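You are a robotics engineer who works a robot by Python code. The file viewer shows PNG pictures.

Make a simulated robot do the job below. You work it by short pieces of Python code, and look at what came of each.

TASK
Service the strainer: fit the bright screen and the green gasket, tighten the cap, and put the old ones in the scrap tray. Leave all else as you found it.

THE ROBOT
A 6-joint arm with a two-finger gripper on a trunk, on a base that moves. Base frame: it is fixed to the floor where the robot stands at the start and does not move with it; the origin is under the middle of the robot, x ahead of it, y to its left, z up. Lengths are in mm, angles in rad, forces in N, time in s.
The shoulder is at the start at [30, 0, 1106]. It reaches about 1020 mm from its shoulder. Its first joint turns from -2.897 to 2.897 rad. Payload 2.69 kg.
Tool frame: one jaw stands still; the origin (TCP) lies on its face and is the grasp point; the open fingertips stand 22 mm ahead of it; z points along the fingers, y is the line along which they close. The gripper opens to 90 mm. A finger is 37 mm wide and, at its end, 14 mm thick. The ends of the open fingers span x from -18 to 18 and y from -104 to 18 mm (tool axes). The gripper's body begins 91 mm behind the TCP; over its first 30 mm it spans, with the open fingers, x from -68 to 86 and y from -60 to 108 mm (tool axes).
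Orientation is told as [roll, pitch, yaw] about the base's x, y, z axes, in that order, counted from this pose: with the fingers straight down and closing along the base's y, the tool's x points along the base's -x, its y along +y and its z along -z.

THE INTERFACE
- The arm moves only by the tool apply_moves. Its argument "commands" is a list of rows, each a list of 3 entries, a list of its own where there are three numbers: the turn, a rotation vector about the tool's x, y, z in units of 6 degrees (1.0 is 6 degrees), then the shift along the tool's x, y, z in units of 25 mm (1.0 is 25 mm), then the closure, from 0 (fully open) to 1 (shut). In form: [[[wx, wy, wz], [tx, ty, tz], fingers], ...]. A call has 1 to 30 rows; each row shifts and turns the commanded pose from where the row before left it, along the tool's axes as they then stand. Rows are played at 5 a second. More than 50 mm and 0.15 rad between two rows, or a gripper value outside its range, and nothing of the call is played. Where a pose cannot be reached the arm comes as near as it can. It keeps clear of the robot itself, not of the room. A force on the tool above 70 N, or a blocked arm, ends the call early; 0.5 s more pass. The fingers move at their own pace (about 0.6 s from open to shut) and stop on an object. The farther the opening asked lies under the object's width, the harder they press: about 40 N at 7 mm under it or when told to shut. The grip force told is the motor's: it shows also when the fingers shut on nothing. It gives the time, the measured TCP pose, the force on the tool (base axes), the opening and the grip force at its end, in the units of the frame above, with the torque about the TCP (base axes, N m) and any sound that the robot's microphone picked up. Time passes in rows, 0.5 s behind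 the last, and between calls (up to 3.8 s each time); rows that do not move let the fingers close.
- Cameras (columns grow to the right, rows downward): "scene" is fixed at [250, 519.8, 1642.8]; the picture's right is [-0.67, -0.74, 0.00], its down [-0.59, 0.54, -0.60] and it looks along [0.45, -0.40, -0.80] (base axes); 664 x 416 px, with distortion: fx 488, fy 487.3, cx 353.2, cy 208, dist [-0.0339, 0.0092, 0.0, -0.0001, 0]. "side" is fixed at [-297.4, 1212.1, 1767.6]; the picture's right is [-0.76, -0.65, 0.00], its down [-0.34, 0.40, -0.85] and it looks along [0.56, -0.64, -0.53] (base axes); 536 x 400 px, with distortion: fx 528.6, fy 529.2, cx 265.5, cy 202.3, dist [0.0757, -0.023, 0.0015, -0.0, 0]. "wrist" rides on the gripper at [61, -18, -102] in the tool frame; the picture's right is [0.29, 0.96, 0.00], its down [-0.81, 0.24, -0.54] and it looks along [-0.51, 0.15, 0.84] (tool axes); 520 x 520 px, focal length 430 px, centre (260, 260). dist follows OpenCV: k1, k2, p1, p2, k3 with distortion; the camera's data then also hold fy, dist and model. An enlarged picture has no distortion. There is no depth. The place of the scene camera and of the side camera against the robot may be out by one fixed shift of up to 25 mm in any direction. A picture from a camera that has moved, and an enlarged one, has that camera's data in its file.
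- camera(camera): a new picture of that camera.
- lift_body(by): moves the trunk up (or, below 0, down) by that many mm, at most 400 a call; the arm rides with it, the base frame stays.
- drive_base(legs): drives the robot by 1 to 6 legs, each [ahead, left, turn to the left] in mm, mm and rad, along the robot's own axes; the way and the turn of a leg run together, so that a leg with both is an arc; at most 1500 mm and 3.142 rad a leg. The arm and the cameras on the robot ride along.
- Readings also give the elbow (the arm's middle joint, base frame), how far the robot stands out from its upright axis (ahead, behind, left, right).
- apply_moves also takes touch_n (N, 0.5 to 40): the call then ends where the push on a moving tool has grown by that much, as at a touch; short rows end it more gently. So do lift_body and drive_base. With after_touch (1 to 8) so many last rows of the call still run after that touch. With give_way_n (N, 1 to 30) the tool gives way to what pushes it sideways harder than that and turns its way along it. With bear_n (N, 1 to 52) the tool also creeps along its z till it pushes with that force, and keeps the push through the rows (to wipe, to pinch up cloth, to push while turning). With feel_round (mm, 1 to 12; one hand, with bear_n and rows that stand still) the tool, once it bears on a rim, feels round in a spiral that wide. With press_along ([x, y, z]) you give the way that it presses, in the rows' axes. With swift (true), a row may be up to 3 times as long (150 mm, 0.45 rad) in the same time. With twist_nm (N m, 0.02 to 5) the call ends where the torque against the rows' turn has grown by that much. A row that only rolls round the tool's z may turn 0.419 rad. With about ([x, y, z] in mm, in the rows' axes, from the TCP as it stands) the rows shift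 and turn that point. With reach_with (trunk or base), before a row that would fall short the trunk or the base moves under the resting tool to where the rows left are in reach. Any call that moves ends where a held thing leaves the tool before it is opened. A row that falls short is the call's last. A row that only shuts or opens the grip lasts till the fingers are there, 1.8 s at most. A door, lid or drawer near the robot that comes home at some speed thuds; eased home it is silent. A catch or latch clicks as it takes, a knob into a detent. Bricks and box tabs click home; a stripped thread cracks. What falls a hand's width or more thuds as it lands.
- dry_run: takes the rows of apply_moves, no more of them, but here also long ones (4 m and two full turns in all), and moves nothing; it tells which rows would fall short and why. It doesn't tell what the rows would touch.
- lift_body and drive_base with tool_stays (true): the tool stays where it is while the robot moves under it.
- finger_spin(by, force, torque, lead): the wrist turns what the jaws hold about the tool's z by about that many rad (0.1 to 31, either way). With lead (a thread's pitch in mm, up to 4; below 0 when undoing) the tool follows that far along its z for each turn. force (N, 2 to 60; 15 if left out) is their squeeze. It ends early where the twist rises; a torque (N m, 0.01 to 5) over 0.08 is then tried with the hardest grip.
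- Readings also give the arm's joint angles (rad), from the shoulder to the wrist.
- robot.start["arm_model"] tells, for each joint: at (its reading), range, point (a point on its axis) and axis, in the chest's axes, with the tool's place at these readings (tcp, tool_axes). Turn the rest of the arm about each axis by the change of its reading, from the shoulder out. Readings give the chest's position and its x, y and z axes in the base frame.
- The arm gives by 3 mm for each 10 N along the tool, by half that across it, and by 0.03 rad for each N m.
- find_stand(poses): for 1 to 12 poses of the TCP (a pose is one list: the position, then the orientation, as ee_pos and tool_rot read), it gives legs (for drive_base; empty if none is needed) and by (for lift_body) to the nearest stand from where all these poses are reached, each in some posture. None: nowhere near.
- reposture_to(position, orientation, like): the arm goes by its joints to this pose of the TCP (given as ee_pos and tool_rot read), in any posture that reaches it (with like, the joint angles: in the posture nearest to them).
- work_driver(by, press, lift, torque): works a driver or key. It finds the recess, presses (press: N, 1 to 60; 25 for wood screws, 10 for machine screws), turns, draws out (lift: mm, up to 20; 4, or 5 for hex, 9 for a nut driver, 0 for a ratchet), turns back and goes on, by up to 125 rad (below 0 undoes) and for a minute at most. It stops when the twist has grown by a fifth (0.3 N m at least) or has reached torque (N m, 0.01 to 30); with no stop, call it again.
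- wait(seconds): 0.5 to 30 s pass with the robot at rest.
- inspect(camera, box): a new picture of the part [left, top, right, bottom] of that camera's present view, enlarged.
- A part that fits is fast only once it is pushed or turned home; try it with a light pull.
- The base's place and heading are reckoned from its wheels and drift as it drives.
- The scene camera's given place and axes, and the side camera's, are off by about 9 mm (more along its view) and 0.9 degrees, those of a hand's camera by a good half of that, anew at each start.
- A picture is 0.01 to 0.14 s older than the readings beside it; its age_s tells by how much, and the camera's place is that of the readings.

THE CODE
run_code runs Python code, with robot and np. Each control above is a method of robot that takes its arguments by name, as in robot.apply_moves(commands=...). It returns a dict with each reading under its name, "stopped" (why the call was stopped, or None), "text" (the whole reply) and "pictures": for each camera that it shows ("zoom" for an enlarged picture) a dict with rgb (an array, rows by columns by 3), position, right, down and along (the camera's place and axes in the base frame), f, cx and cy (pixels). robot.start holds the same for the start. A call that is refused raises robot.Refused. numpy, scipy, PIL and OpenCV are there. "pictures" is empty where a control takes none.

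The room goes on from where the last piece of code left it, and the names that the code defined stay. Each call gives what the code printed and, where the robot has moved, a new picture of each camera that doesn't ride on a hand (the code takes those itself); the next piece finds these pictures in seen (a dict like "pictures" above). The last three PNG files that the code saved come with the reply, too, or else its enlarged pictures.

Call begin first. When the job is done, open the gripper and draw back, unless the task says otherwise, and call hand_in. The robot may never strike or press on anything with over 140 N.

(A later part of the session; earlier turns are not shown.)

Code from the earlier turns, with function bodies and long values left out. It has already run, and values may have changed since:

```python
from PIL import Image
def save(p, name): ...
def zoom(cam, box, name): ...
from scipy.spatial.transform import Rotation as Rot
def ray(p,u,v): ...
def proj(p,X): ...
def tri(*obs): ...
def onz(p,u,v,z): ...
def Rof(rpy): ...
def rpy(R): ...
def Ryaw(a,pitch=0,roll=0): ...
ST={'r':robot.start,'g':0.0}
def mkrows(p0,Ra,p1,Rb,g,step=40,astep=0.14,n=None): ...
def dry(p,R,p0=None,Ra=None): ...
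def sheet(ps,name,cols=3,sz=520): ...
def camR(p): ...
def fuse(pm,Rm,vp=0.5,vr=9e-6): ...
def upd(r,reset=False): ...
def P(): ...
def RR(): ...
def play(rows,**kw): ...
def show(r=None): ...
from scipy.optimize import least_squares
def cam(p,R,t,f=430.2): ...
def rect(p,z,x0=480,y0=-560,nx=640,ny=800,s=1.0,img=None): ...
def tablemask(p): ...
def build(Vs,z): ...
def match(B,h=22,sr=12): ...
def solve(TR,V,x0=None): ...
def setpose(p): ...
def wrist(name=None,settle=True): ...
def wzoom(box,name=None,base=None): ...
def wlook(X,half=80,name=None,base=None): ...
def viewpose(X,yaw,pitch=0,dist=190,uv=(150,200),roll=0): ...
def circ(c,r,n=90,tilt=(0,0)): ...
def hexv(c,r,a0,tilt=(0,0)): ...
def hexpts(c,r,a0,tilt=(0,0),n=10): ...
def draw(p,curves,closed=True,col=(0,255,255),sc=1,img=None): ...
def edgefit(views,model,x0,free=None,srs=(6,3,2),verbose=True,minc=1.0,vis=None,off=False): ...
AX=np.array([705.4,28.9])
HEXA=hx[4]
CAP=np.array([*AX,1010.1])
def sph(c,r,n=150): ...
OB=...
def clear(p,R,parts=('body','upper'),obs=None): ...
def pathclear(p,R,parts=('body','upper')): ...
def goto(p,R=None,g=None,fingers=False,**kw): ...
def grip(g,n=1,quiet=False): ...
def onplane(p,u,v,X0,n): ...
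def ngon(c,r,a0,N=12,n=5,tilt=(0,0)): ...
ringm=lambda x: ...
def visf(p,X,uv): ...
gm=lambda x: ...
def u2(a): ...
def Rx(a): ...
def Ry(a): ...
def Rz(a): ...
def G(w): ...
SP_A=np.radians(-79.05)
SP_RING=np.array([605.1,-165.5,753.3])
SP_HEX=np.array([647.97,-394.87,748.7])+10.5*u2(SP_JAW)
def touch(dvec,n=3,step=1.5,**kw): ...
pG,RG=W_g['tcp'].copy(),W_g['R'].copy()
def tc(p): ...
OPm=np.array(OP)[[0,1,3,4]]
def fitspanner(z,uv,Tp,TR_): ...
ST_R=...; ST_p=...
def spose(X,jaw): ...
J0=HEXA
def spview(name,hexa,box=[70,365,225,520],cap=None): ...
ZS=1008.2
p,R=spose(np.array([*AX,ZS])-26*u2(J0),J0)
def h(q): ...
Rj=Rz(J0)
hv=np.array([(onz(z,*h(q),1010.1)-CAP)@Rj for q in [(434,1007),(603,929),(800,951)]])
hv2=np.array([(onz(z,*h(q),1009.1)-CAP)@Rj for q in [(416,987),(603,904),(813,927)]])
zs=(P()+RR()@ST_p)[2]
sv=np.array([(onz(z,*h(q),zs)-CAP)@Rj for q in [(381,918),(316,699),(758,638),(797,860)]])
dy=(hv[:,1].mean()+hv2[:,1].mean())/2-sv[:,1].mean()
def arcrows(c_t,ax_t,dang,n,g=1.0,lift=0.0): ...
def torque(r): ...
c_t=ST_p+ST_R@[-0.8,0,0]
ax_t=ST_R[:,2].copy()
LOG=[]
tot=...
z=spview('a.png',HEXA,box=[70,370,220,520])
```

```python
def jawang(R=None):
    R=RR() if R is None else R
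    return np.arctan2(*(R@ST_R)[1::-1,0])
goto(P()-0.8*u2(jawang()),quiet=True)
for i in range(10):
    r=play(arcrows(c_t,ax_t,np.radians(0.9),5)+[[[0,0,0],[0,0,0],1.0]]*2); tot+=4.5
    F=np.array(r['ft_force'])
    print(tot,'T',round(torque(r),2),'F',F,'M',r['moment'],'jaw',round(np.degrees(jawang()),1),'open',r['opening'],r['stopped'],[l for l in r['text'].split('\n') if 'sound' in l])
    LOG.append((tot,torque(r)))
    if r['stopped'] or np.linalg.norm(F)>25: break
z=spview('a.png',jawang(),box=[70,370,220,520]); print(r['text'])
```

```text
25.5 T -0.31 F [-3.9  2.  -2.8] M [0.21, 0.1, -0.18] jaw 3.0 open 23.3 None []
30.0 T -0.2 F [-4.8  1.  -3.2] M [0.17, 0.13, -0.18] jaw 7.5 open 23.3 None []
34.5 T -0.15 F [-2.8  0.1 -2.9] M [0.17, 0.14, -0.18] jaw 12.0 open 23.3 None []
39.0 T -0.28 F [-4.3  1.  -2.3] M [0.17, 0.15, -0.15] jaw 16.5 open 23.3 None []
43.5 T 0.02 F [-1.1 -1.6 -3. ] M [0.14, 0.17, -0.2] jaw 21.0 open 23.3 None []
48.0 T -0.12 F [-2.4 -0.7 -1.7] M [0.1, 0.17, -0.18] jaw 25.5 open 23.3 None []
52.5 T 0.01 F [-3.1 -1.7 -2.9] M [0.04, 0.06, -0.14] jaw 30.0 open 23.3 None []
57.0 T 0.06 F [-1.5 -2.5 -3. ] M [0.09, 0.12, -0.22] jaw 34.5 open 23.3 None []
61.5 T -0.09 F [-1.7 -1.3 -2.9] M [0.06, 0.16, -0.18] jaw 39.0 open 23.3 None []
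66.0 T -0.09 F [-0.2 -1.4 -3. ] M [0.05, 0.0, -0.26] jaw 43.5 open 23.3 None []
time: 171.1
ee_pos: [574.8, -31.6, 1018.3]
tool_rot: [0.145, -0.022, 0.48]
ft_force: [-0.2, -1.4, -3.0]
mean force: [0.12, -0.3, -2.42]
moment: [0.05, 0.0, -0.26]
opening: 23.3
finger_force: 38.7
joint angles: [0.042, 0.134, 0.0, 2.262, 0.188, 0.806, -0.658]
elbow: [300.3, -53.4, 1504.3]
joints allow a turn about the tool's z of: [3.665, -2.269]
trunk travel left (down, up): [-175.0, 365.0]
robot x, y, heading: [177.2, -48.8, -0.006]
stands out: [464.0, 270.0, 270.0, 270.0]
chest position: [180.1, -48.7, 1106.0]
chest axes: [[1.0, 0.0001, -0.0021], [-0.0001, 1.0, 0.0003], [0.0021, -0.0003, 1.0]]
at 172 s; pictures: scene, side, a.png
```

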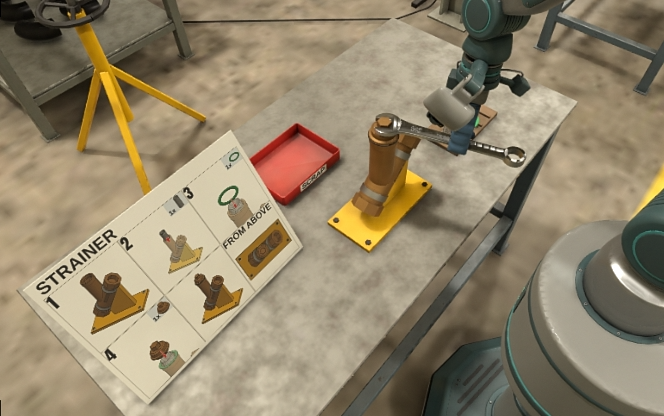

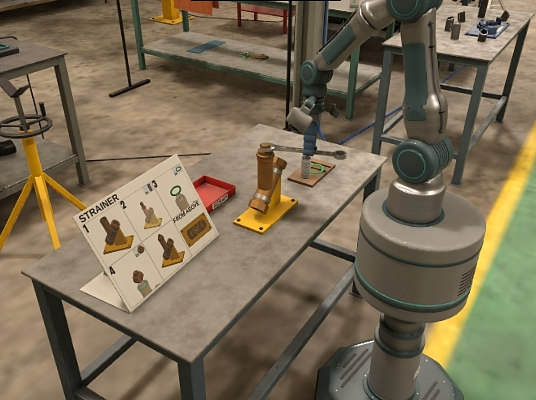

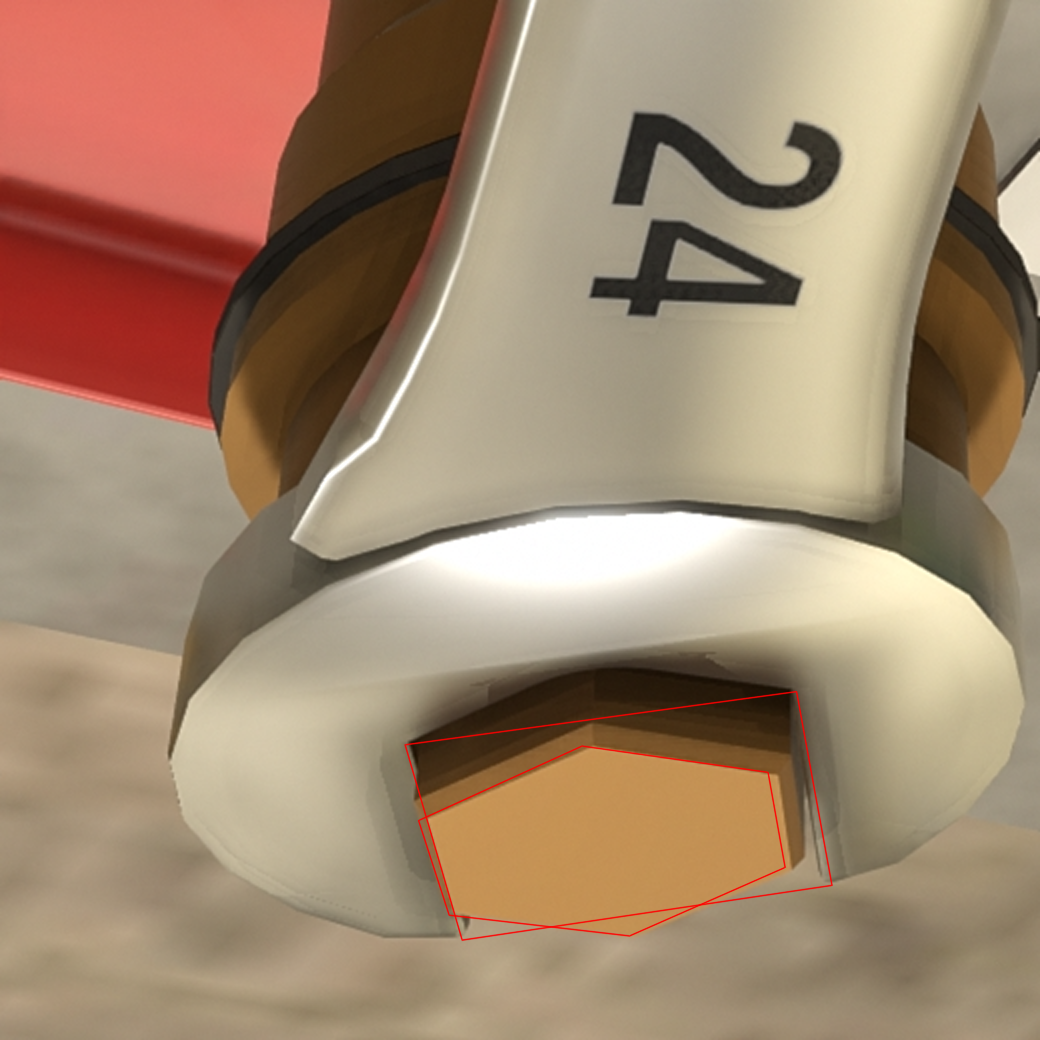

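```python
r=touch(-32*u2(jawang()),n=6,step=2.5)
HEXA1=jawang()
goto(P()+[0,0,50],step=15)
goto([600,-230,1070],RG,step=30,astep=0.1)
pPut=pG-3.0*u2(SP_A+np.pi/2)
goto([pPut[0]-10,pPut[1],900],RG,step=30)
goto(pPut+[0,0,10],RG,step=20)
r=touch([0,0,-13],n=3.5,step=1.0)
wrist('a.png')
```

```text
t 172.8 pos [573.3, -34.4, 1018.6] est [ 573.2  -34.5 1018.6] rot [ 0.144 -0.018  0.482] F [-0.9, -1.6, -2.6] M [-0.03, 0.1, -0.24] open 23.3 ff 39.4 stop stopped in row 3: the force on the tool changed by as much as was asked; the commanded pose now lies on the row's line, as far along as the tool got
t 173.9 pos [574.5, -31.4, 1047.0] est [ 574.5  -31.4 1047.1] rot [ 0.144 -0.019  0.486] F [0.3, 0.3, -0.1] M [-0.02, -0.03, -0.02] open 0.0 ff 29.9 stop stopped in row 4: the held thing left the tool; the commanded pose is now the measured one heard: thud
t 178.2 pos [599.0, -231.9, 1069.3] est [ 599.2 -231.5 1069.4] rot [ 0.141 -0.006 -1.381] F [0.0, -0.2, -0.1] M [0.0, 0.02, -0.01] open 0.0 ff 29.3 stop None
t 180.1 pos [623.6, -262.3, 900.9] est [ 623.6 -262.1  900.6] rot [ 0.141 -0.008 -1.379] F [0.2, -0.5, -0.1] M [0.02, 0.0, 0.0] open 0.0 ff 29.8 stop None
t 182.8 pos [633.0, -261.0, 771.0] est [ 633.3 -261.4  771.4] rot [ 0.139 -0.006 -1.38 ] F [0.2, -0.1, 0.3] M [0.02, 0.01, 0.0] open 0.0 ff 29.9 stop None
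t 185.8 pos [634.5, -262.7, 761.4] est [ 634.5 -262.7  761.4] rot [ 0.139 -0.005 -1.383] F [0.8, 0.0, 0.5] M [0.01, 0.02, 0.0] open 0.0 ff 30.1 stop stopped in row 12: the force on the tool changed by as much as was asked; the commanded pose now lies on the row's line, as far along as the tool got
at 186 s; pictures: scene, side, a.png
```

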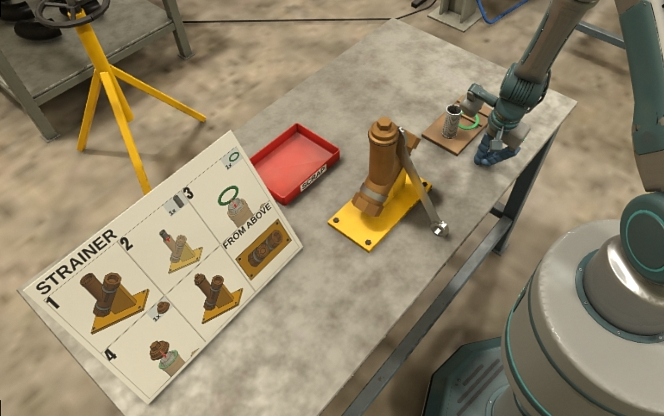

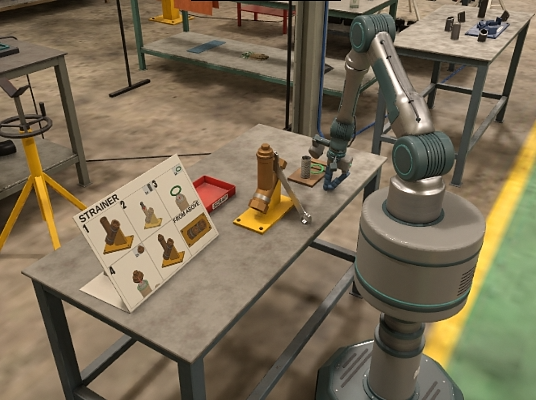

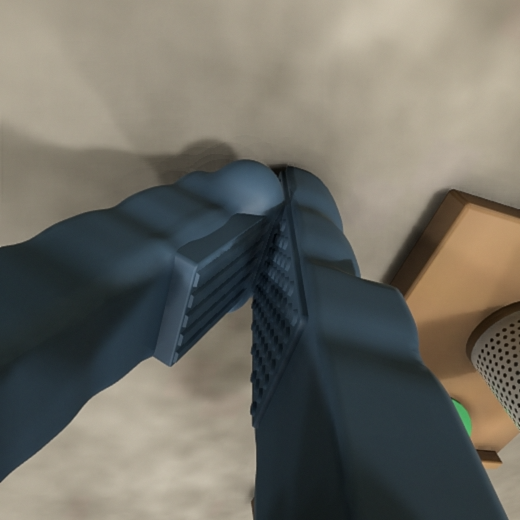

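```python
_goto1=goto
def goto(p,R=None,g=None,allow=False,**kw):
    r=_goto1(p,R,g,**kw)
    if r['stopped'] and not allow: raise RuntimeError('stopped: '+r['stopped'])
    return r
def touch(dvec,n=3,step=1.5,**kw):
    d=np.array(dvec,float)
    return goto(P()+d,step=max(step,np.linalg.norm(d)/30),touch_n=n,allow=True,**kw)
goto(P()+[-10,0,140],step=25)
zs1=zoom('scene',[360,110,470,250],'a.png'); zd1=zoom('side',[245,135,335,235],'b.png')
goto([560,-260,950],Ryaw(0.6),g=0)
w=wrist('c.png')
```

```text
t 187.9 pos [625.4, -261.6, 902.1] est [ 624.9 -262.1  902. ] rot [ 0.14  -0.007 -1.381] F [1.0, -0.2, 0.3] M [-0.01, 0.02, -0.01] open 0.0 ff 29.8 stop None
t 191.4 pos [559.4, -261.2, 949.7] est [ 559.6 -260.9  949.8] rot [ 0.001 -0.003  0.601] F [-0.5, -0.6, 0.3] M [0.05, 0.01, -0.03] open 90.3 ff 0.0 stop None
at 192 s; pictures: scene, side, a.png, b.png, c.png
```

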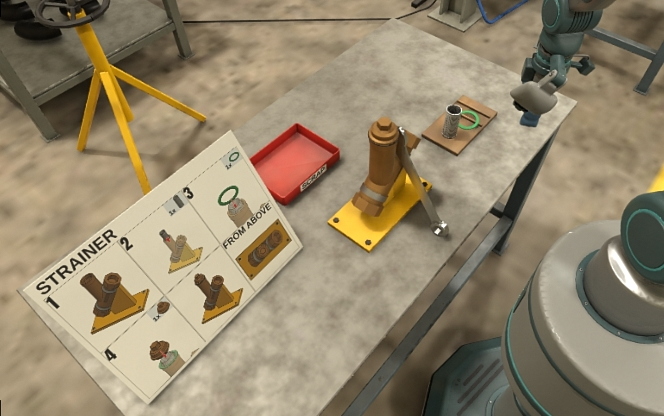

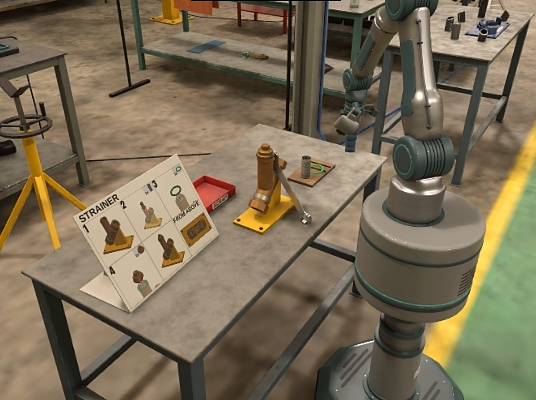

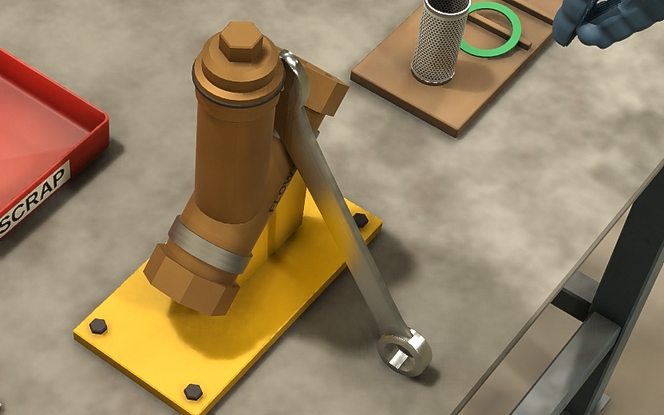

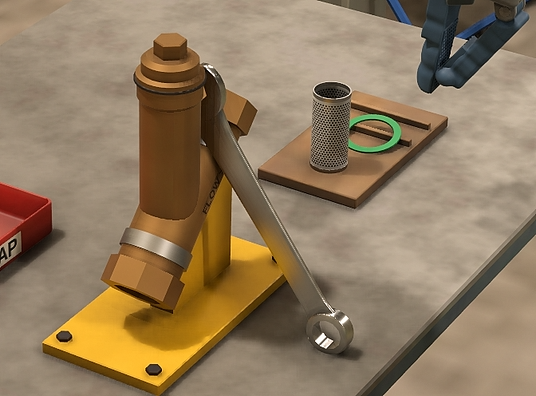

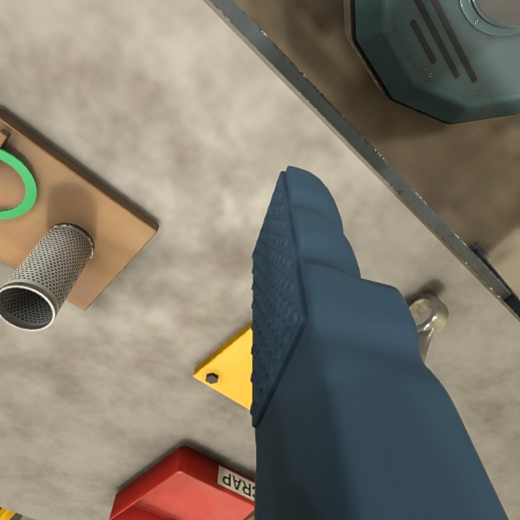

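```python
OB['spanner']=np.vstack([sph(np.array([555,-35,760])*(1-s)+s*np.array([700,-15,955]),28,60) for s in np.linspace(0,1,10)])
C=np.array([625,-25,855.])
LV=[]
for a,pit,d,via in ((1.3,-0.35,340,None),(-0.1,0.0,360,[560,-150,1080]),(-1.7,-0.3,340,[560,100,1100])):
    p,R=viewpose(C,a,pitch=pit,dist=d,uv=(135,215)); print(p,rpy(R),clear(p,R,('body','upper','fix','mov')))
    if via is not None: goto(via,fingers=True)
    goto(p,R,fingers=True)
    LV.append(wrist())
sheet(LV,'a.png')
```

```text
[ 517.527 -171.884  999.223] [ 0.   -0.35  1.3 ] (143.3, 'pipe', 'mov')
t 193.8 pos [517.5, -171.7, 999.0] est [ 517.5 -171.8  999.1] rot [ 0.002 -0.348  1.3  ] F [-0.1, -0.1, -0.3] M [0.01, -0.02, 0.01] open 90.3 ff 0.0 stop None
[ 511.894   53.602 1066.051] [ 0.   0.  -0.1] (149.3, 'leg', 'fix')
t 195.9 pos [560.0, -151.4, 1078.0] est [ 560.  -150.5 1079.3] rot [ 0.007 -0.347  1.297] F [-1.2, -0.1, 0.0] M [0.02, 0.0, 0.01] open 90.3 ff 0.1 stop None
t 198.8 pos [511.0, 54.7, 1067.1] est [ 511.2   54.4 1066.8] rot [-0.002 -0.006 -0.102] F [0.0, -0.1, -0.2] M [0.02, 0.02, 0.01] open 90.3 ff 0.1 stop None
[ 709.714  128.222 1007.553] [ 0.  -0.3 -1.7] (43.7, 'leg', 'fix')
t 200.3 pos [560.0, 99.7, 1098.8] est [ 560.    99.9 1099.5] rot [-0.    -0.008 -0.101] F [-0.3, 0.1, 0.0] M [-0.04, 0.05, 0.01] open 90.3 ff 0.2 stop None
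t 203.2 pos [710.7, 129.5, 1004.4] est [ 710.7  129.5 1004.4] rot [-0.002 -0.3   -1.699] F [-0.4, 0.1, 0.2] M [0.01, 0.0, 0.0] open 90.3 ff 0.2 stop None
at 204 s; pictures: scene, side, a.png
```

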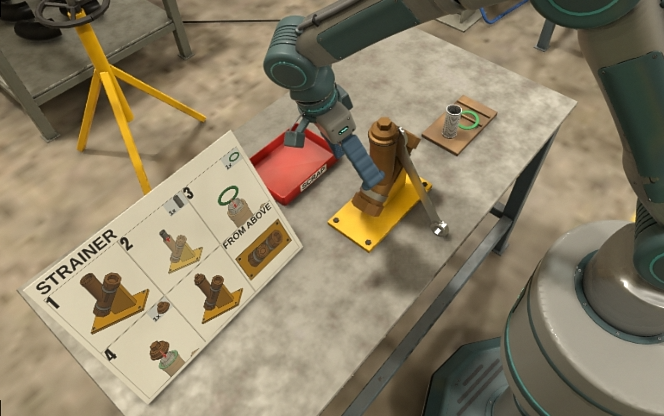

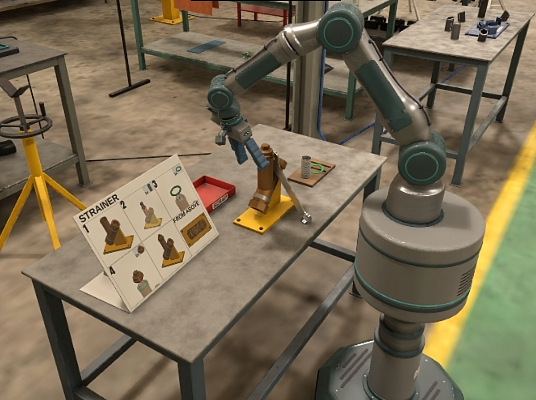

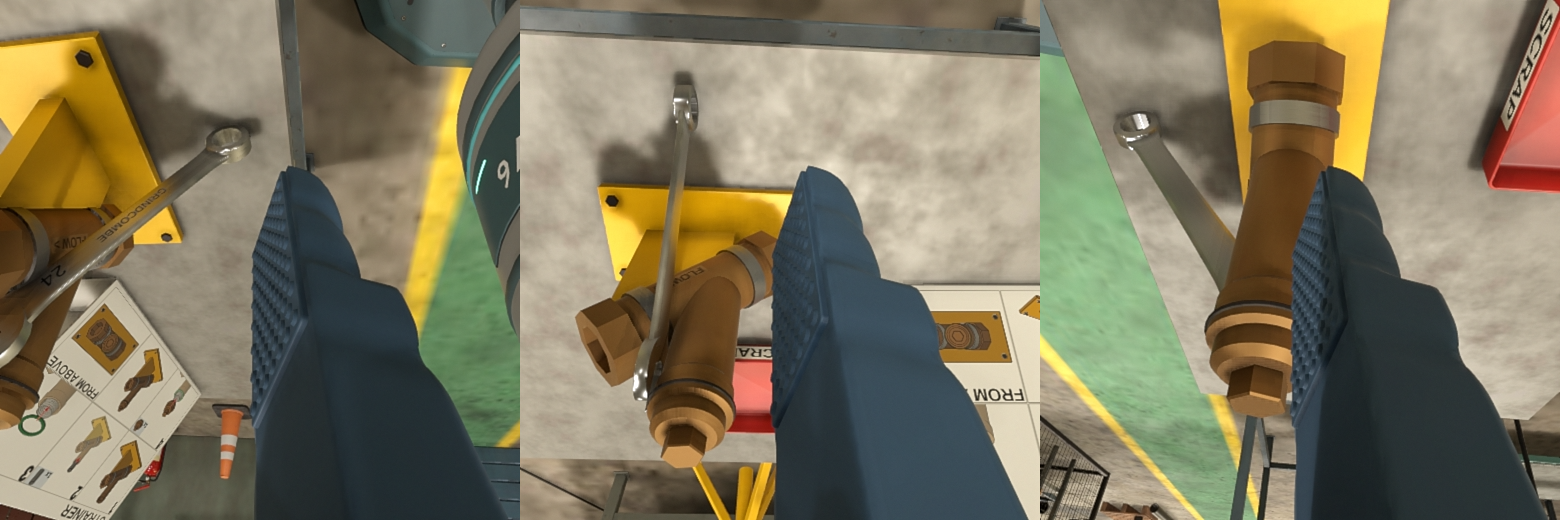

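```python
RC=tri((LV[0],228,144),(LV[1],165,103),(LV[2],98,130)); print(RC); RC=RC[0]
ZA=[wlook(RC,half=45,base=LV[2])]
goto([560,100,1100],Ryaw(-0.5),fingers=True)
p,R=viewpose(C,-0.1,dist=330,uv=(150,215)); goto(p,R,fingers=True); b=wrist()
HC=np.array([700,-10,955.])
ZA+= [wlook(RC,half=45,base=b),wlook(HC,half=70,base=b)]; LV.append(b)
goto([560,-150,1080],fingers=True)
p,R=viewpose(C+[25,0,20],1.5,pitch=-0.5,dist=330,uv=(135,215)); print(p); goto(p,R,fingers=True); b=wrist(); LV.append(b)
ZA+= [wlook(RC,half=45,base=b),wlook(HC,half=70,base=b),b]
sheet(ZA,'a.png')
```

```text
(array([564.655, -22.599, 757.241]), [1.73, 3.05, 2.21])
t 206.0 pos [560.8, 99.6, 1099.2] est [ 560.5   99.7 1099.5] rot [ 0.003  0.001 -0.501] F [0.7, 0.2, -0.4] M [0.0, 0.0, -0.03] open 90.3 ff 0.1 stop None
t 207.3 pos [527.2, 37.0, 1044.3] est [ 527.1   37.4 1043.5] rot [-0.    -0.    -0.099] F [0.5, 0.8, -0.8] M [-0.01, 0.02, 0.0] open 90.3 ff 0.0 stop None
t 209.4 pos [560.3, -152.7, 1080.7] est [ 560.2 -151.6 1080.4] rot [-0.001  0.001 -0.1  ] F [0.6, -0.1, 0.2] M [-0.05, 0.0, -0.04] open 90.3 ff 0.1 stop None
[ 574.382 -201.557  986.987]
t 212.9 pos [573.4, -200.9, 986.7] est [ 573.7 -201.1  986.8] rot [-0.004 -0.499  1.498] F [-0.7, -0.1, -0.5] M [0.01, -0.01, -0.01] open 90.3 ff 0.0 stop None
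at 213 s; pictures: scene, side, a.png
```

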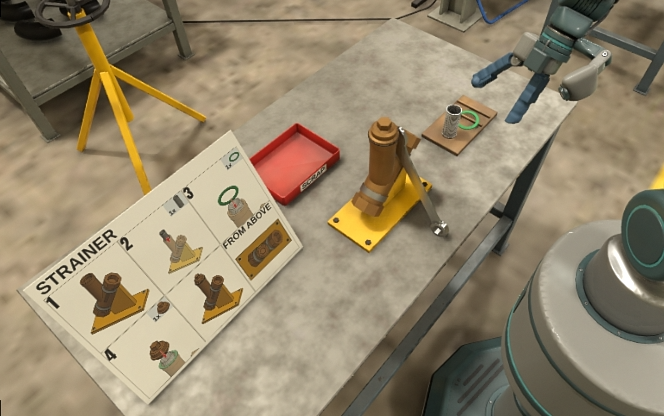

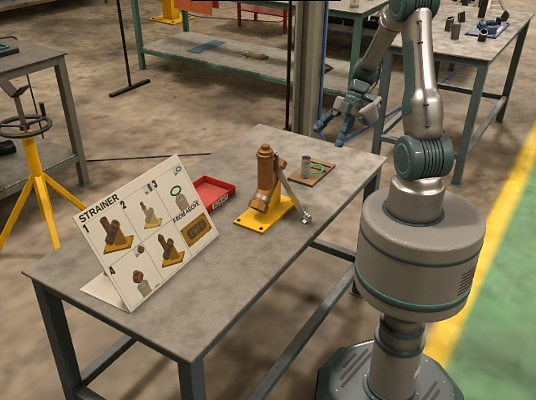

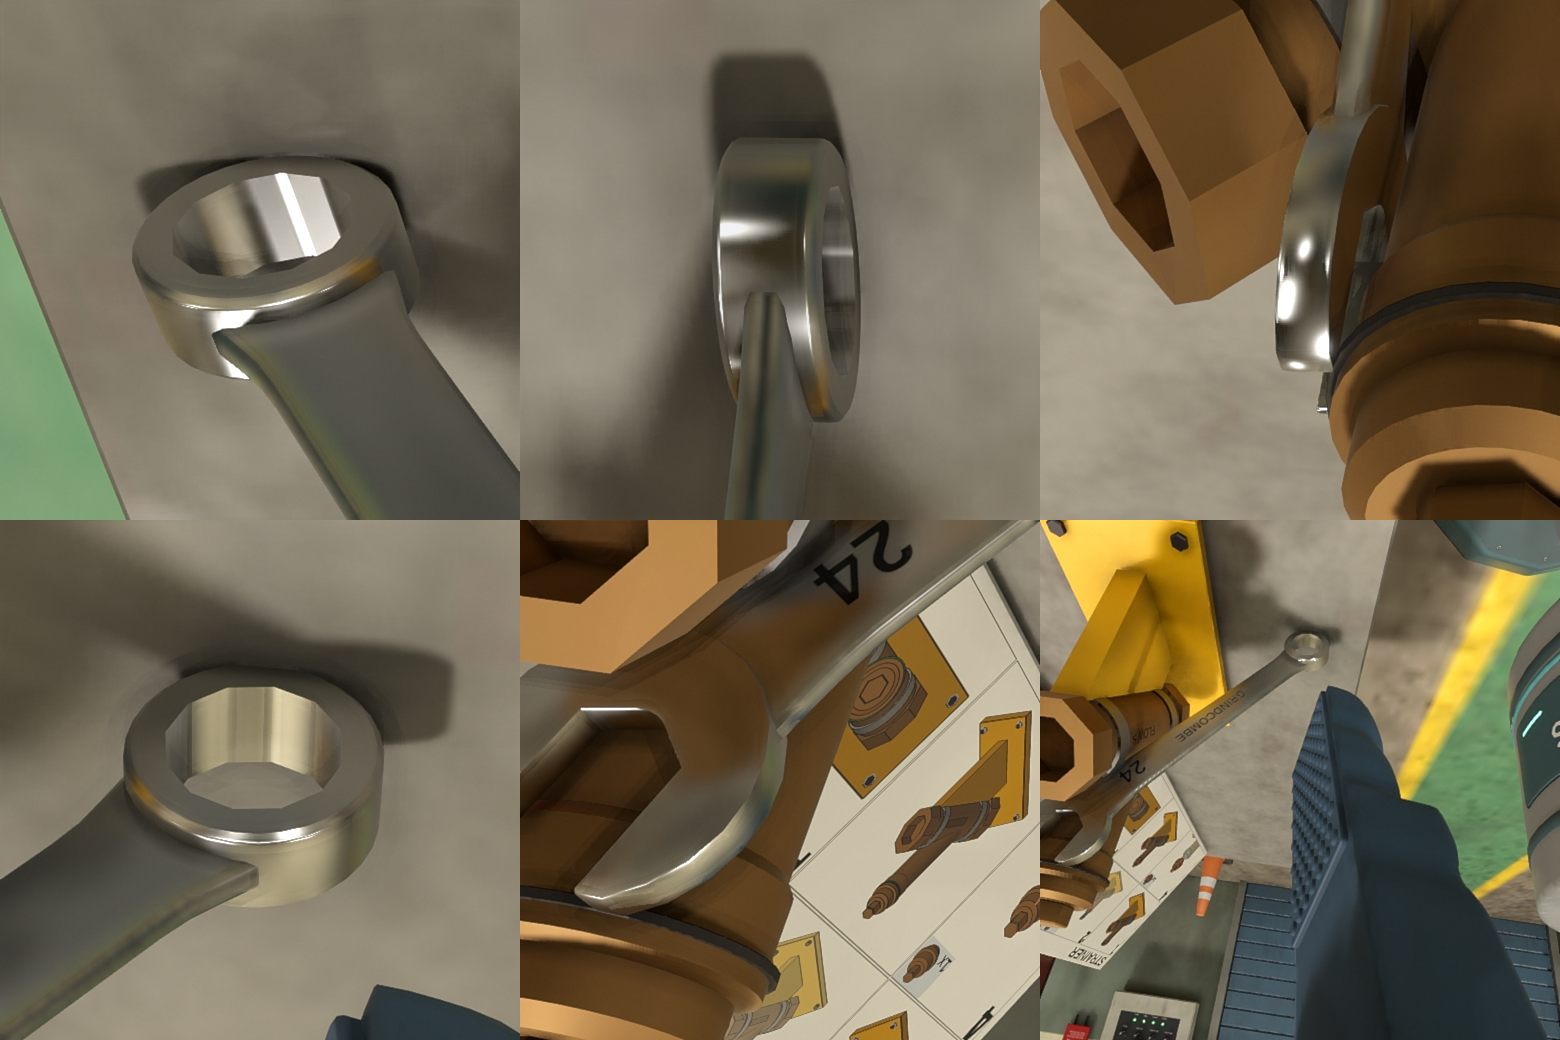

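```python
JB=(OPm-SP_RING)@Rz(SP_A); JB[:,2]=4.5; print(JB)
HEXB=(SP_HEX-SP_RING)@Rz(SP_A); HEXB[2]=4.5; print(HEXB)
def spmodel(t,R):
    cs=[circ([0,0,6.5],18.7,40),circ([0,0,-6.5],18.7,40),circ([0,0,6.5],13.6,40),circ([0,0,-6.5],13.6,40),JB,JB*[1,1,-1],np.array([[20,-12,0],[200,-12.5,0],[200,12.5,0],[20,12,0]]),circ([240,0,0],27,40)]
    return [t+c@R.T for c in cs]
x0=np.array([0.58,0.08,0.81]);x0/=np.linalg.norm(x0); z0=np.array([0,-1.,0]); z0-=x0*(z0@x0); z0/=np.linalg.norm(z0); Rb0=np.c_[x0,np.cross(z0,x0),z0]
ob=[(ZA[3],[0,0,6.5],(253,227)),(ZA[0],[0,0,-6.5],(260,224)),(ZA[4],JB[2],(160,245)),(ZA[4],JB[3],(57,370)),(ZA[4],JB[1],(62,189)),(ZA[1],[0,0,-6.5],(319,280)),(ZA[2],JB[3]*[1,1,0],(267,368))]
def res(x):
    R=Rb0@Rot.from_rotvec(x[3:]).as_matrix()
    return np.concatenate([proj(p,x[:3]+R@np.array(b))[0]-uv for p,b,uv in ob])
s=least_squares(res,np.r_[RC,0,0,0]); print(s.x,s.fun)
Lt=s.x[:3]; LR=Rb0@Rot.from_rotvec(s.x[3:]).as_matrix(); print(LR)
sheet([draw(p,spmodel(Lt,LR),col=(255,0,0)) for p in ZA[:5]+[LV[3]]],'a.png')
```

```text
[[262.142  -6.961   4.5  ]
 [236.584 -13.528   4.5  ]
 [230.082  10.565   4.5  ]
 [255.31   17.629   4.5  ]]
[243.479   1.238   4.5  ]
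[566.293 -21.335 757.861   0.154  -0.001   0.003] [-6.82   3.425 -2.582 -4.986  2.026  2.406 -0.452  0.062 -4.474 -0.909 -7.574 -2.303  0.513 -4.955]
[[ 0.578 -0.798  0.17 ]
 [ 0.078 -0.153 -0.985]
 [ 0.812  0.583 -0.026]]
at 213 s; pictures: a.png
```

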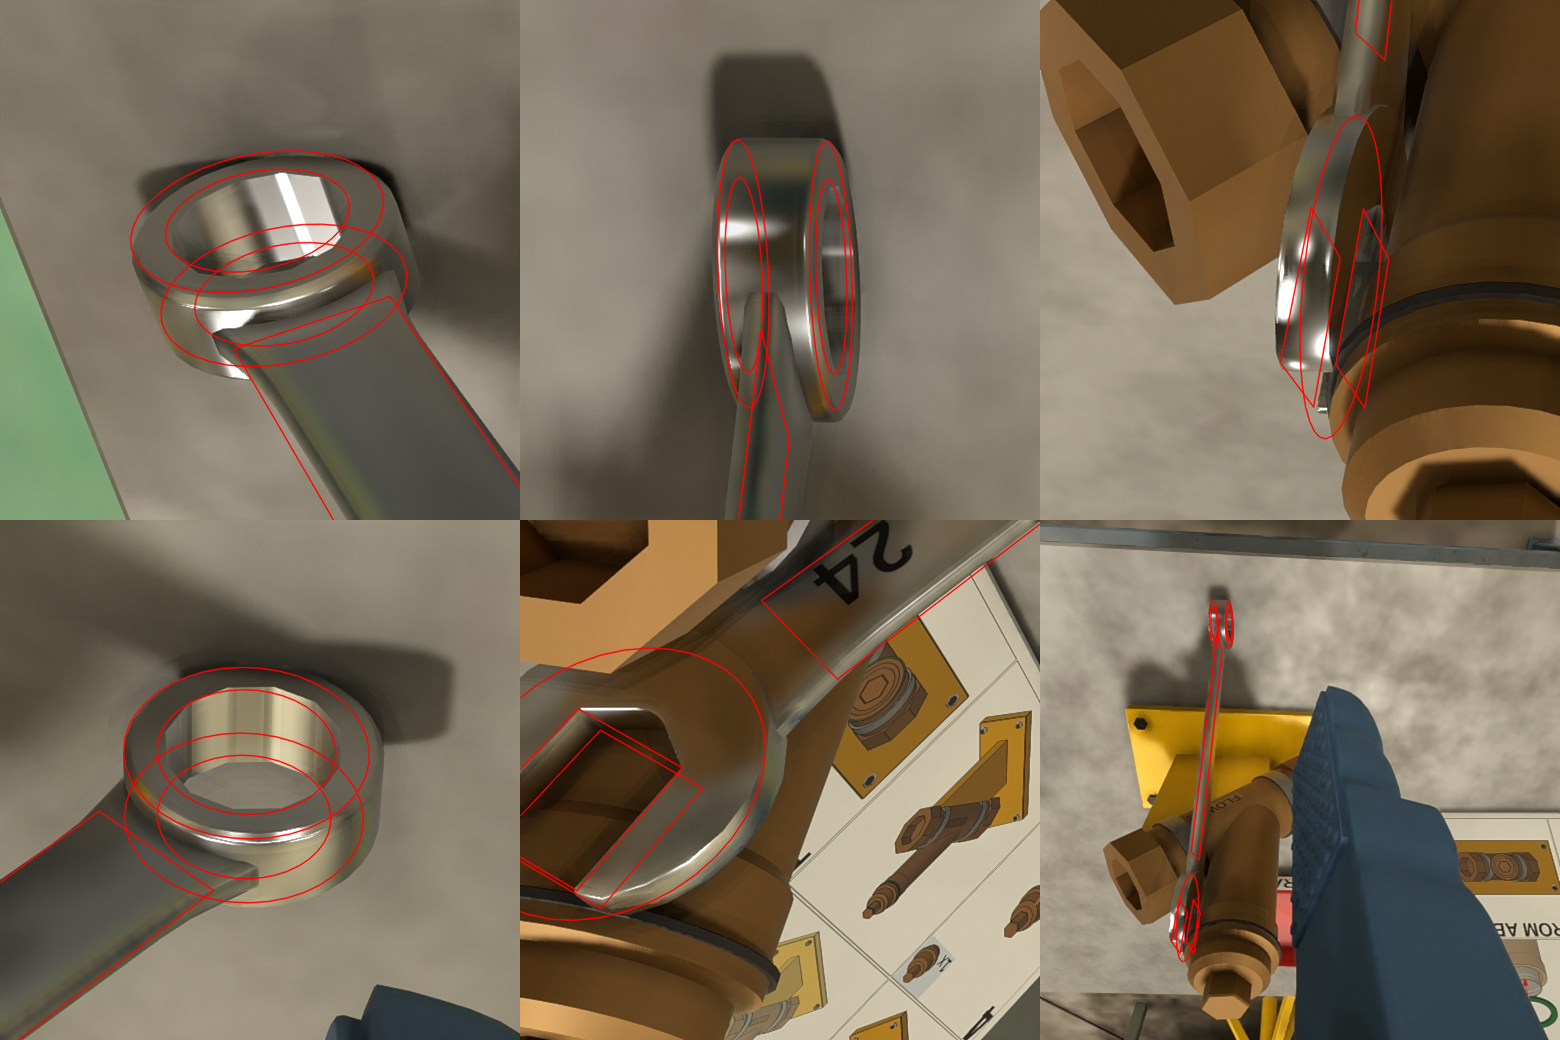

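```python
AM=robot.start['arm_model']
def fk(q):
    Rm=np.eye(3);t=np.zeros(3);pts=[]
    for i in range(7):
        pt=np.array(AM['point'][i]);ax=np.array(AM['axis'][i]); pts.append(Rm@pt+t)
        if np.linalg.norm(ax)<0.5: continue
        Ri=Rot.from_rotvec(ax/np.linalg.norm(ax)*(q[i]-AM['at'][i])).as_matrix()
        t=Rm@(pt-Ri@pt)+t; Rm=Rm@Ri
    C_=np.array(ST['r']['chest position']);A=np.array(ST['r']['chest axes']).T
    return C_+A@(Rm@np.array(AM['tcp'])+t),A@Rm@np.array(AM['tool_axes']).T,np.array(pts)@A.T+C_
def ik(p,R,q0=None):
    q0=np.array(ST['r']['joint angles'] if q0 is None else q0,float)
    def res(q):
        a,b,_=fk(q); return np.r_[(a-p)/200,Rot.from_matrix(b@R.T).as_rotvec(),q[2]]
    return least_squares(res,q0).x
print(fk(ST['r']['joint angles'])[0],P())
bx,by,bz=LR.T
Lt2=Lt+[0,-0.8,1.0]
RB=np.c_[-bx,by,-bz]@Rx(np.radians(6))
hc=Lt2+102*bx
pB=hc-RB@np.array([0,-14.5,11.5]); print(hc,pB,RB)
OBs=OB.pop('spanner')
q=ST['r']['joint angles']
pre=pB-RB@[0,0,70]+np.array([-15,0,25])
for pp in (pre+[-20,0,80],pre,pB):
    q=ik(pp,RB,q); print(q,fk(q)[2][[3,5,6]].round(0).tolist(),clear(pp,RB))
print(dry(pre+[-20,0,80],RB))
for nm,l in dict(cam=[95,-38,-135],cam2=[86,-38,-100],hous=[68,135,-120],movtip=[-18,-60,12],movroot=[-18,-68,-80],body=[-40,-62,-100]).items(): print(nm,pB+RB@np.array(l))
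```

```text
[ 569.834 -199.866  988.281] [ 573.537 -200.987  986.845]
[625.231 -14.136 841.724] [614.449 -26.302 850.568] [[-0.578 -0.812 -0.086]
 [-0.078 -0.049  0.996]
 [-0.812  0.582 -0.035]]
[ 0.618  0.933  0.     1.933  0.879  1.714 -2.308] [[492.0, -252.0, 1316.0], [606.0, -333.0, 966.0], [600.0, -263.0, 964.0]] (99.5, 'screen', 'upper')
[ 0.595  1.132  0.     1.785  0.897  1.677 -2.345] [[525.0, -265.0, 1243.0], [626.0, -333.0, 886.0], [620.0, -263.0, 884.0]] (36.7, 'screen', 'upper')
[ 0.463  1.178 -0.     1.831  1.022  1.605 -2.407] [[555.0, -224.0, 1225.0], [635.0, -263.0, 859.0], [629.0, -194.0, 856.0]] (39.3, 'pipe', 'body')
every row is in reach
cam [ 601.977 -166.295  756.014]
cam2 [ 604.175 -130.74   762.096]
hous [ 475.877 -157.786  878.118]
movtip [672.519  -9.979 829.846]
movroot [ 686.903 -101.188  828.42 ]
body [ 696.46  -119.673  850.487]
at 213 s; pictures: scene, side
```

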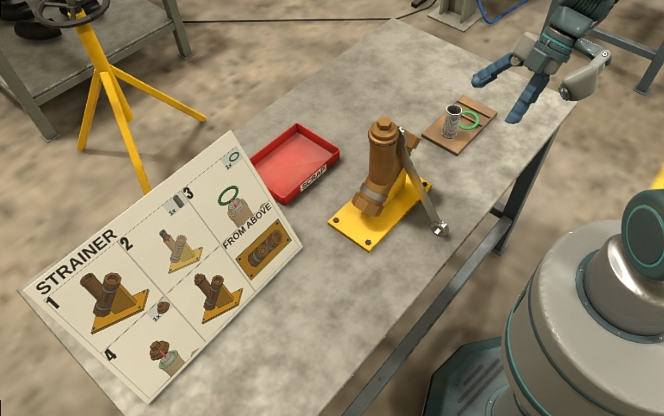

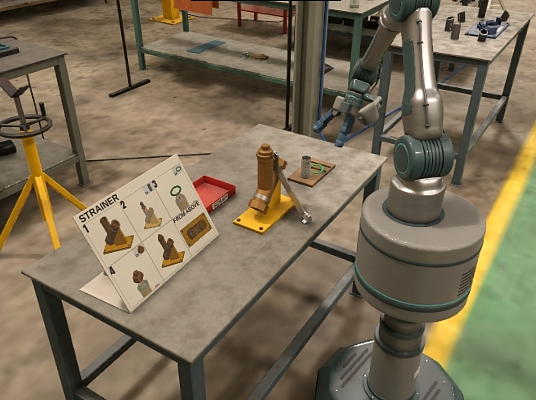

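```python
hc=Lt2+107*bx
pB=hc-RB@np.array([0,-16,11.5])
pre=pB-RB@[0,0,70]
goto(pre+[-35,0,110],RB,g=G(34),step=25,astep=0.1,fingers=True)
goto(pre+[-15,0,30],RB,step=15,touch_n=5)
goto(pB-RB@[0,0,45]+[0,0,5],RB,step=5,touch_n=4)
w=wrist()
Image.fromarray(draw(w,spmodel(Lt2,LR),sc=2,col=(255,0,0))).save('a.png')
zoom('side',[245,135,375,245],'b.png'); zoom('scene',[370,90,540,250],'c.png')
```

```text
t 216.1 pos [587.2, -96.2, 967.7] est [587.2 -96.  967.8] rot [ 1.513 -0.946  0.134] F [0.5, 0.4, 0.0] M [0.01, 0.02, -0.01] open 33.7 ff 0.1 stop None
t 219.9 pos [607.5, -95.0, 888.9] est [607.3 -95.4 888.4] rot [ 1.512 -0.947  0.134] F [-0.2, 0.2, -0.7] M [-0.02, 0.01, -0.01] open 33.7 ff 0.0 stop None
t 221.9 pos [619.4, -71.7, 861.4] est [619.8 -71.1 861.8] rot [ 1.512 -0.947  0.134] F [-0.3, -0.8, -0.2] M [0.01, 0.02, -0.01] open 33.7 ff 0.1 stop None
at 222 s; pictures: scene, side, a.png, b.png, c.png
```

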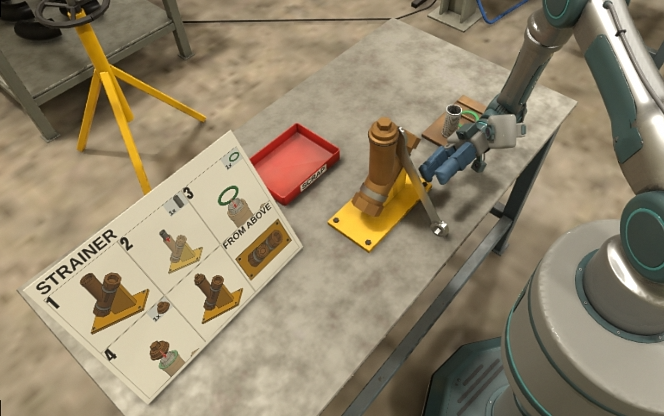

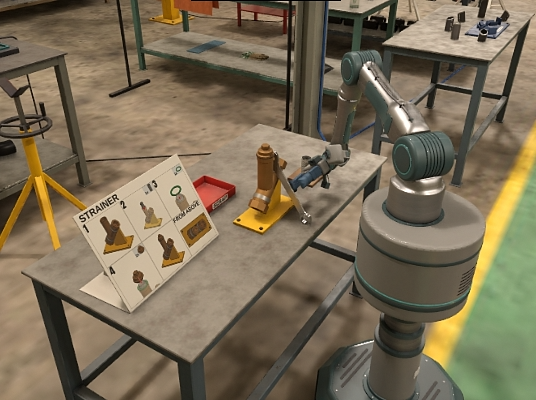

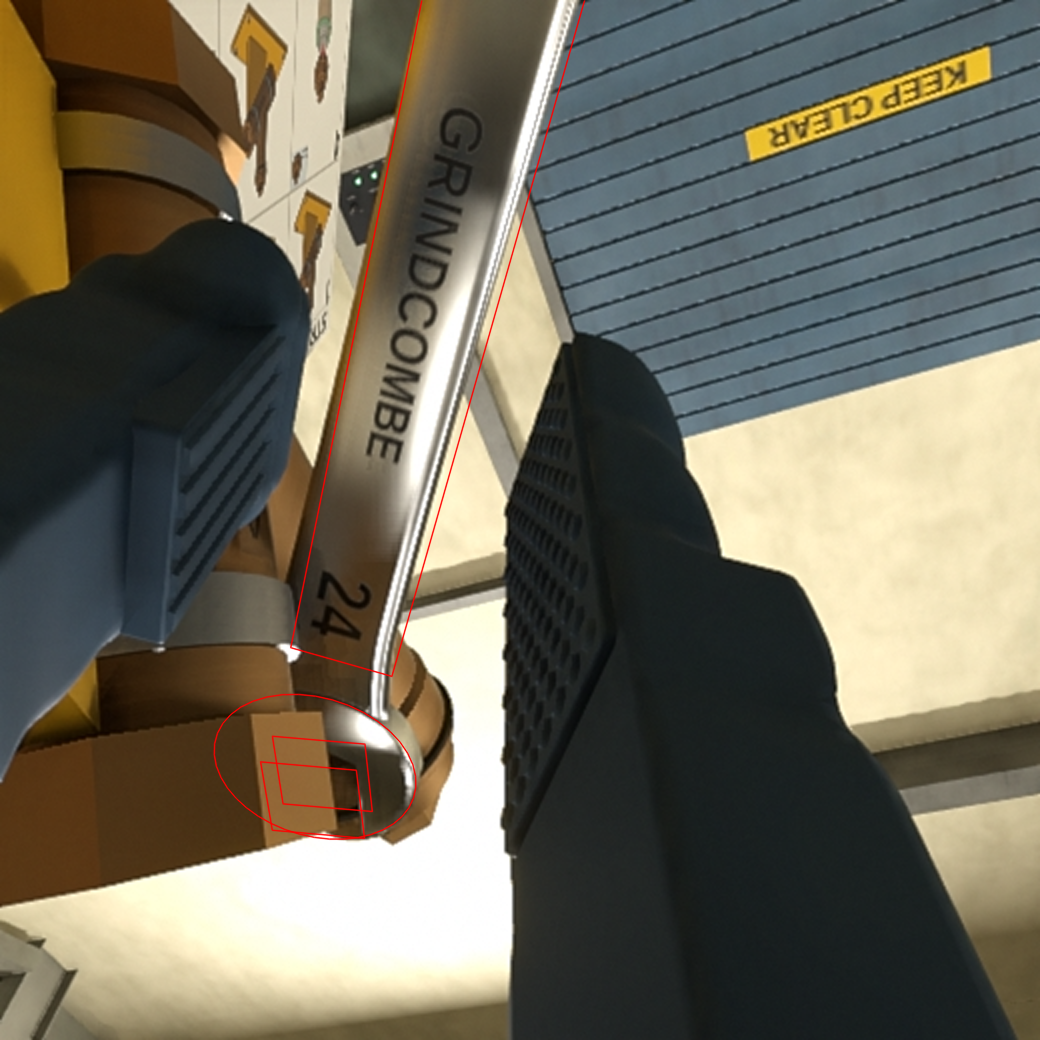

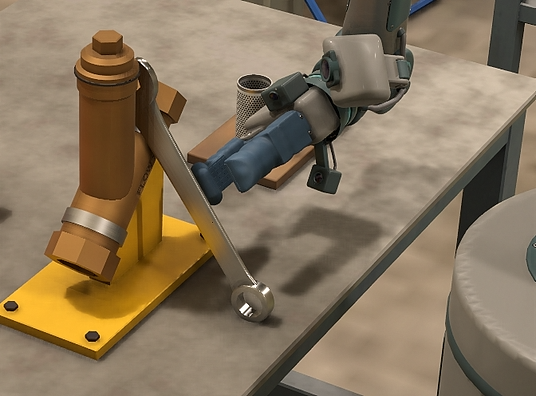

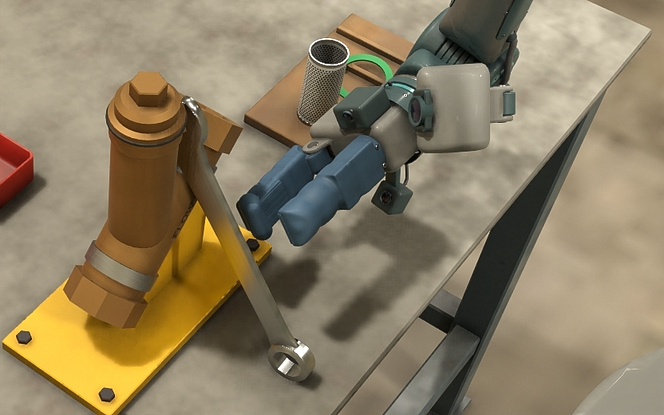

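```python
pB=hc-RB@np.array([0,-15.8,11.5])
goto(pB-RB@[0,0,25],RB,step=3,touch_n=3)
goto(pB,RB,step=1.5,touch_n=2.5)
w=wrist()
Image.fromarray(draw(w,spmodel(Lt2,LR),sc=2,col=(255,0,0))).save('a.png')
zoom('side',[255,150,335,230],'b.png'); zoom('scene',[380,140,480,240],'c.png')
```

```text
t 224.6 pos [618.5, -49.9, 855.8] est [618.4 -50.7 856.2] rot [ 1.51  -0.949  0.135] F [0.3, 0.1, 0.7] M [0.01, 0.02, -0.02] open 33.7 ff 0.0 stop None
t 228.5 pos [615.8, -25.1, 856.4] est [616.2 -25.8 855.6] rot [ 1.51  -0.949  0.135] F [0.4, 0.8, 0.1] M [0.05, -0.04, -0.06] open 33.7 ff 0.1 stop None
at 229 s; pictures: scene, side, a.png, b.png, c.png
```

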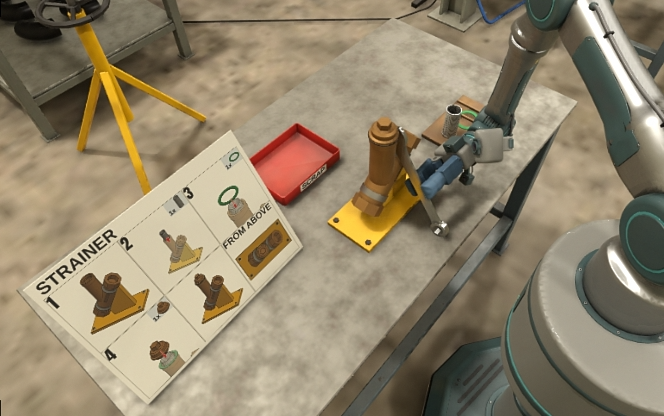

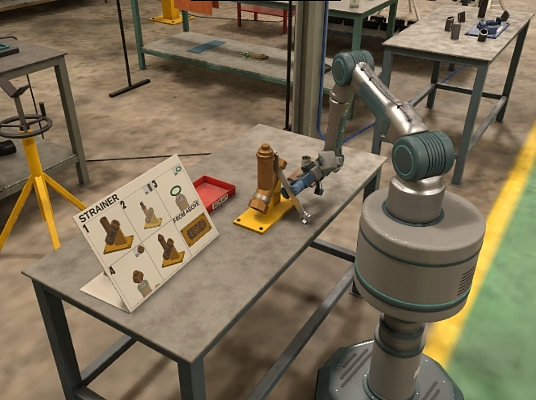

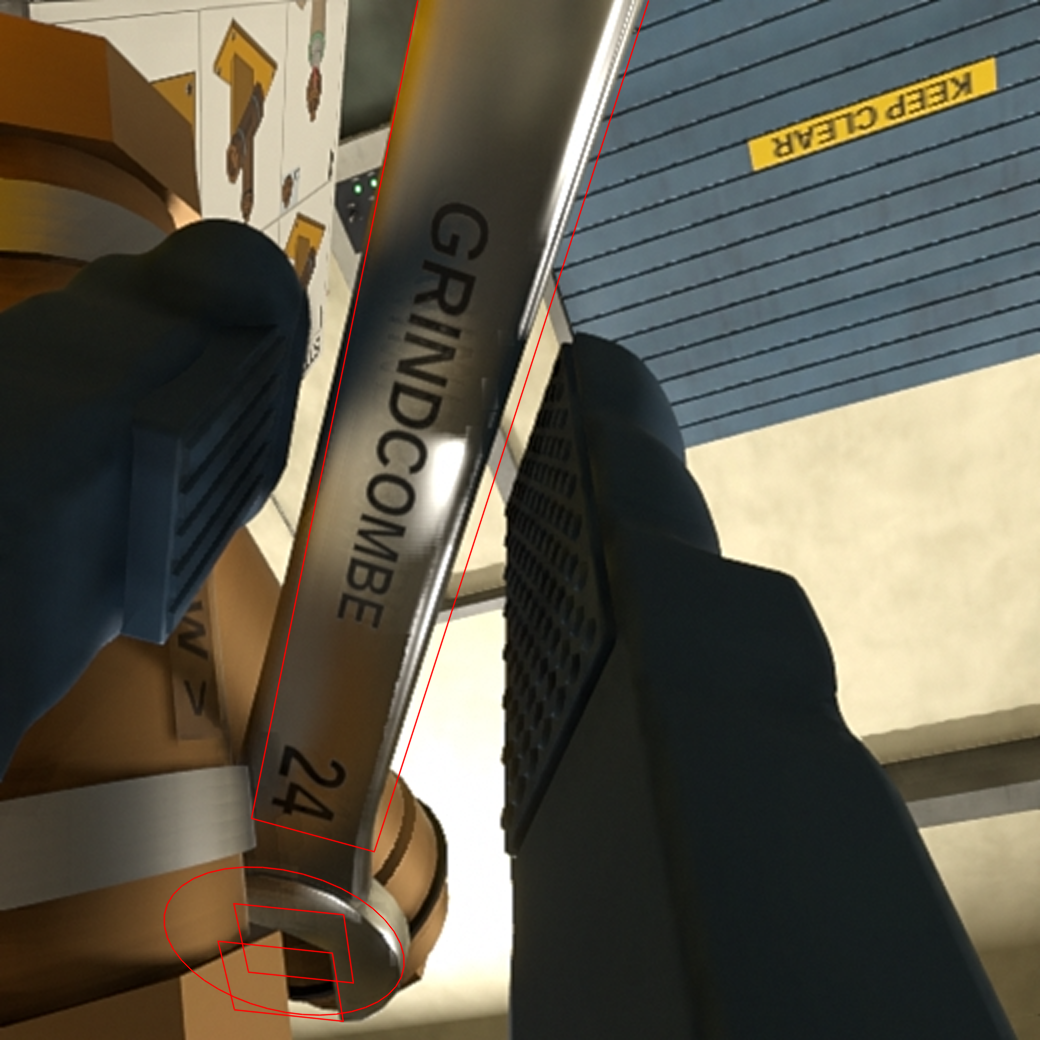

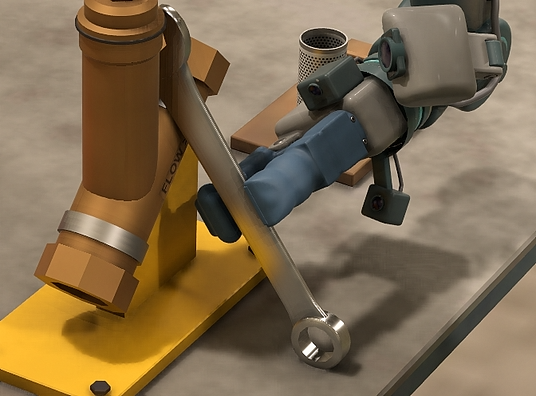

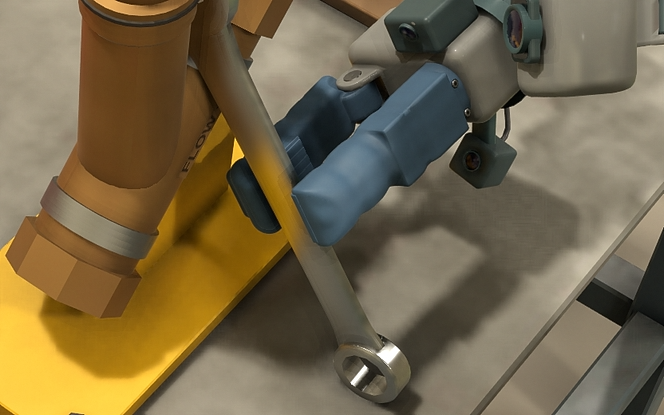

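```python
r=play([[[0,0,0],[0,-1.0/25,0],G(w_)] for w_ in (32,30,28)]); show()
r=play([[[0,0,0],[0,0,0],G(w_)] for w_ in (26,24,22,19,15,0,0)]); show()
W_B=wrist('a.png')
dv=np.array([-0.96,-0.2,0.25])
r=touch(dv*12,n=7,step=1.0)
wrist('b.png')
zoom('side',[255,140,335,230],'c.png')
```

```text
t 230.5 pos [617.9, -24.8, 854.0] est [618.7 -25.5 854.1] rot [ 1.508 -0.95   0.136] F [-5.6, 0.7, 3.8] M [0.05, 0.13, 0.04] open 32.5 ff 0.1 stop None
t 232.1 pos [619.6, -24.2, 853.0] est [619.6 -24.2 853. ] rot [ 1.511 -0.948  0.136] F [-0.2, 0.6, 1.3] M [0.0, 0.02, 0.03] open 19.2 ff 0.2 stop stopped in row 4: the held thing left the tool; the commanded pose is now the measured one
t 235.6 pos [607.9, -26.2, 856.1] est [608.2 -26.5 855.8] rot [ 1.51  -0.947  0.137] F [-0.3, -0.6, -0.7] M [0.0, 0.02, -0.01] open 0.3 ff 28.3 stop None
at 236 s; pictures: scene, side, a.png, b.png, c.png
```

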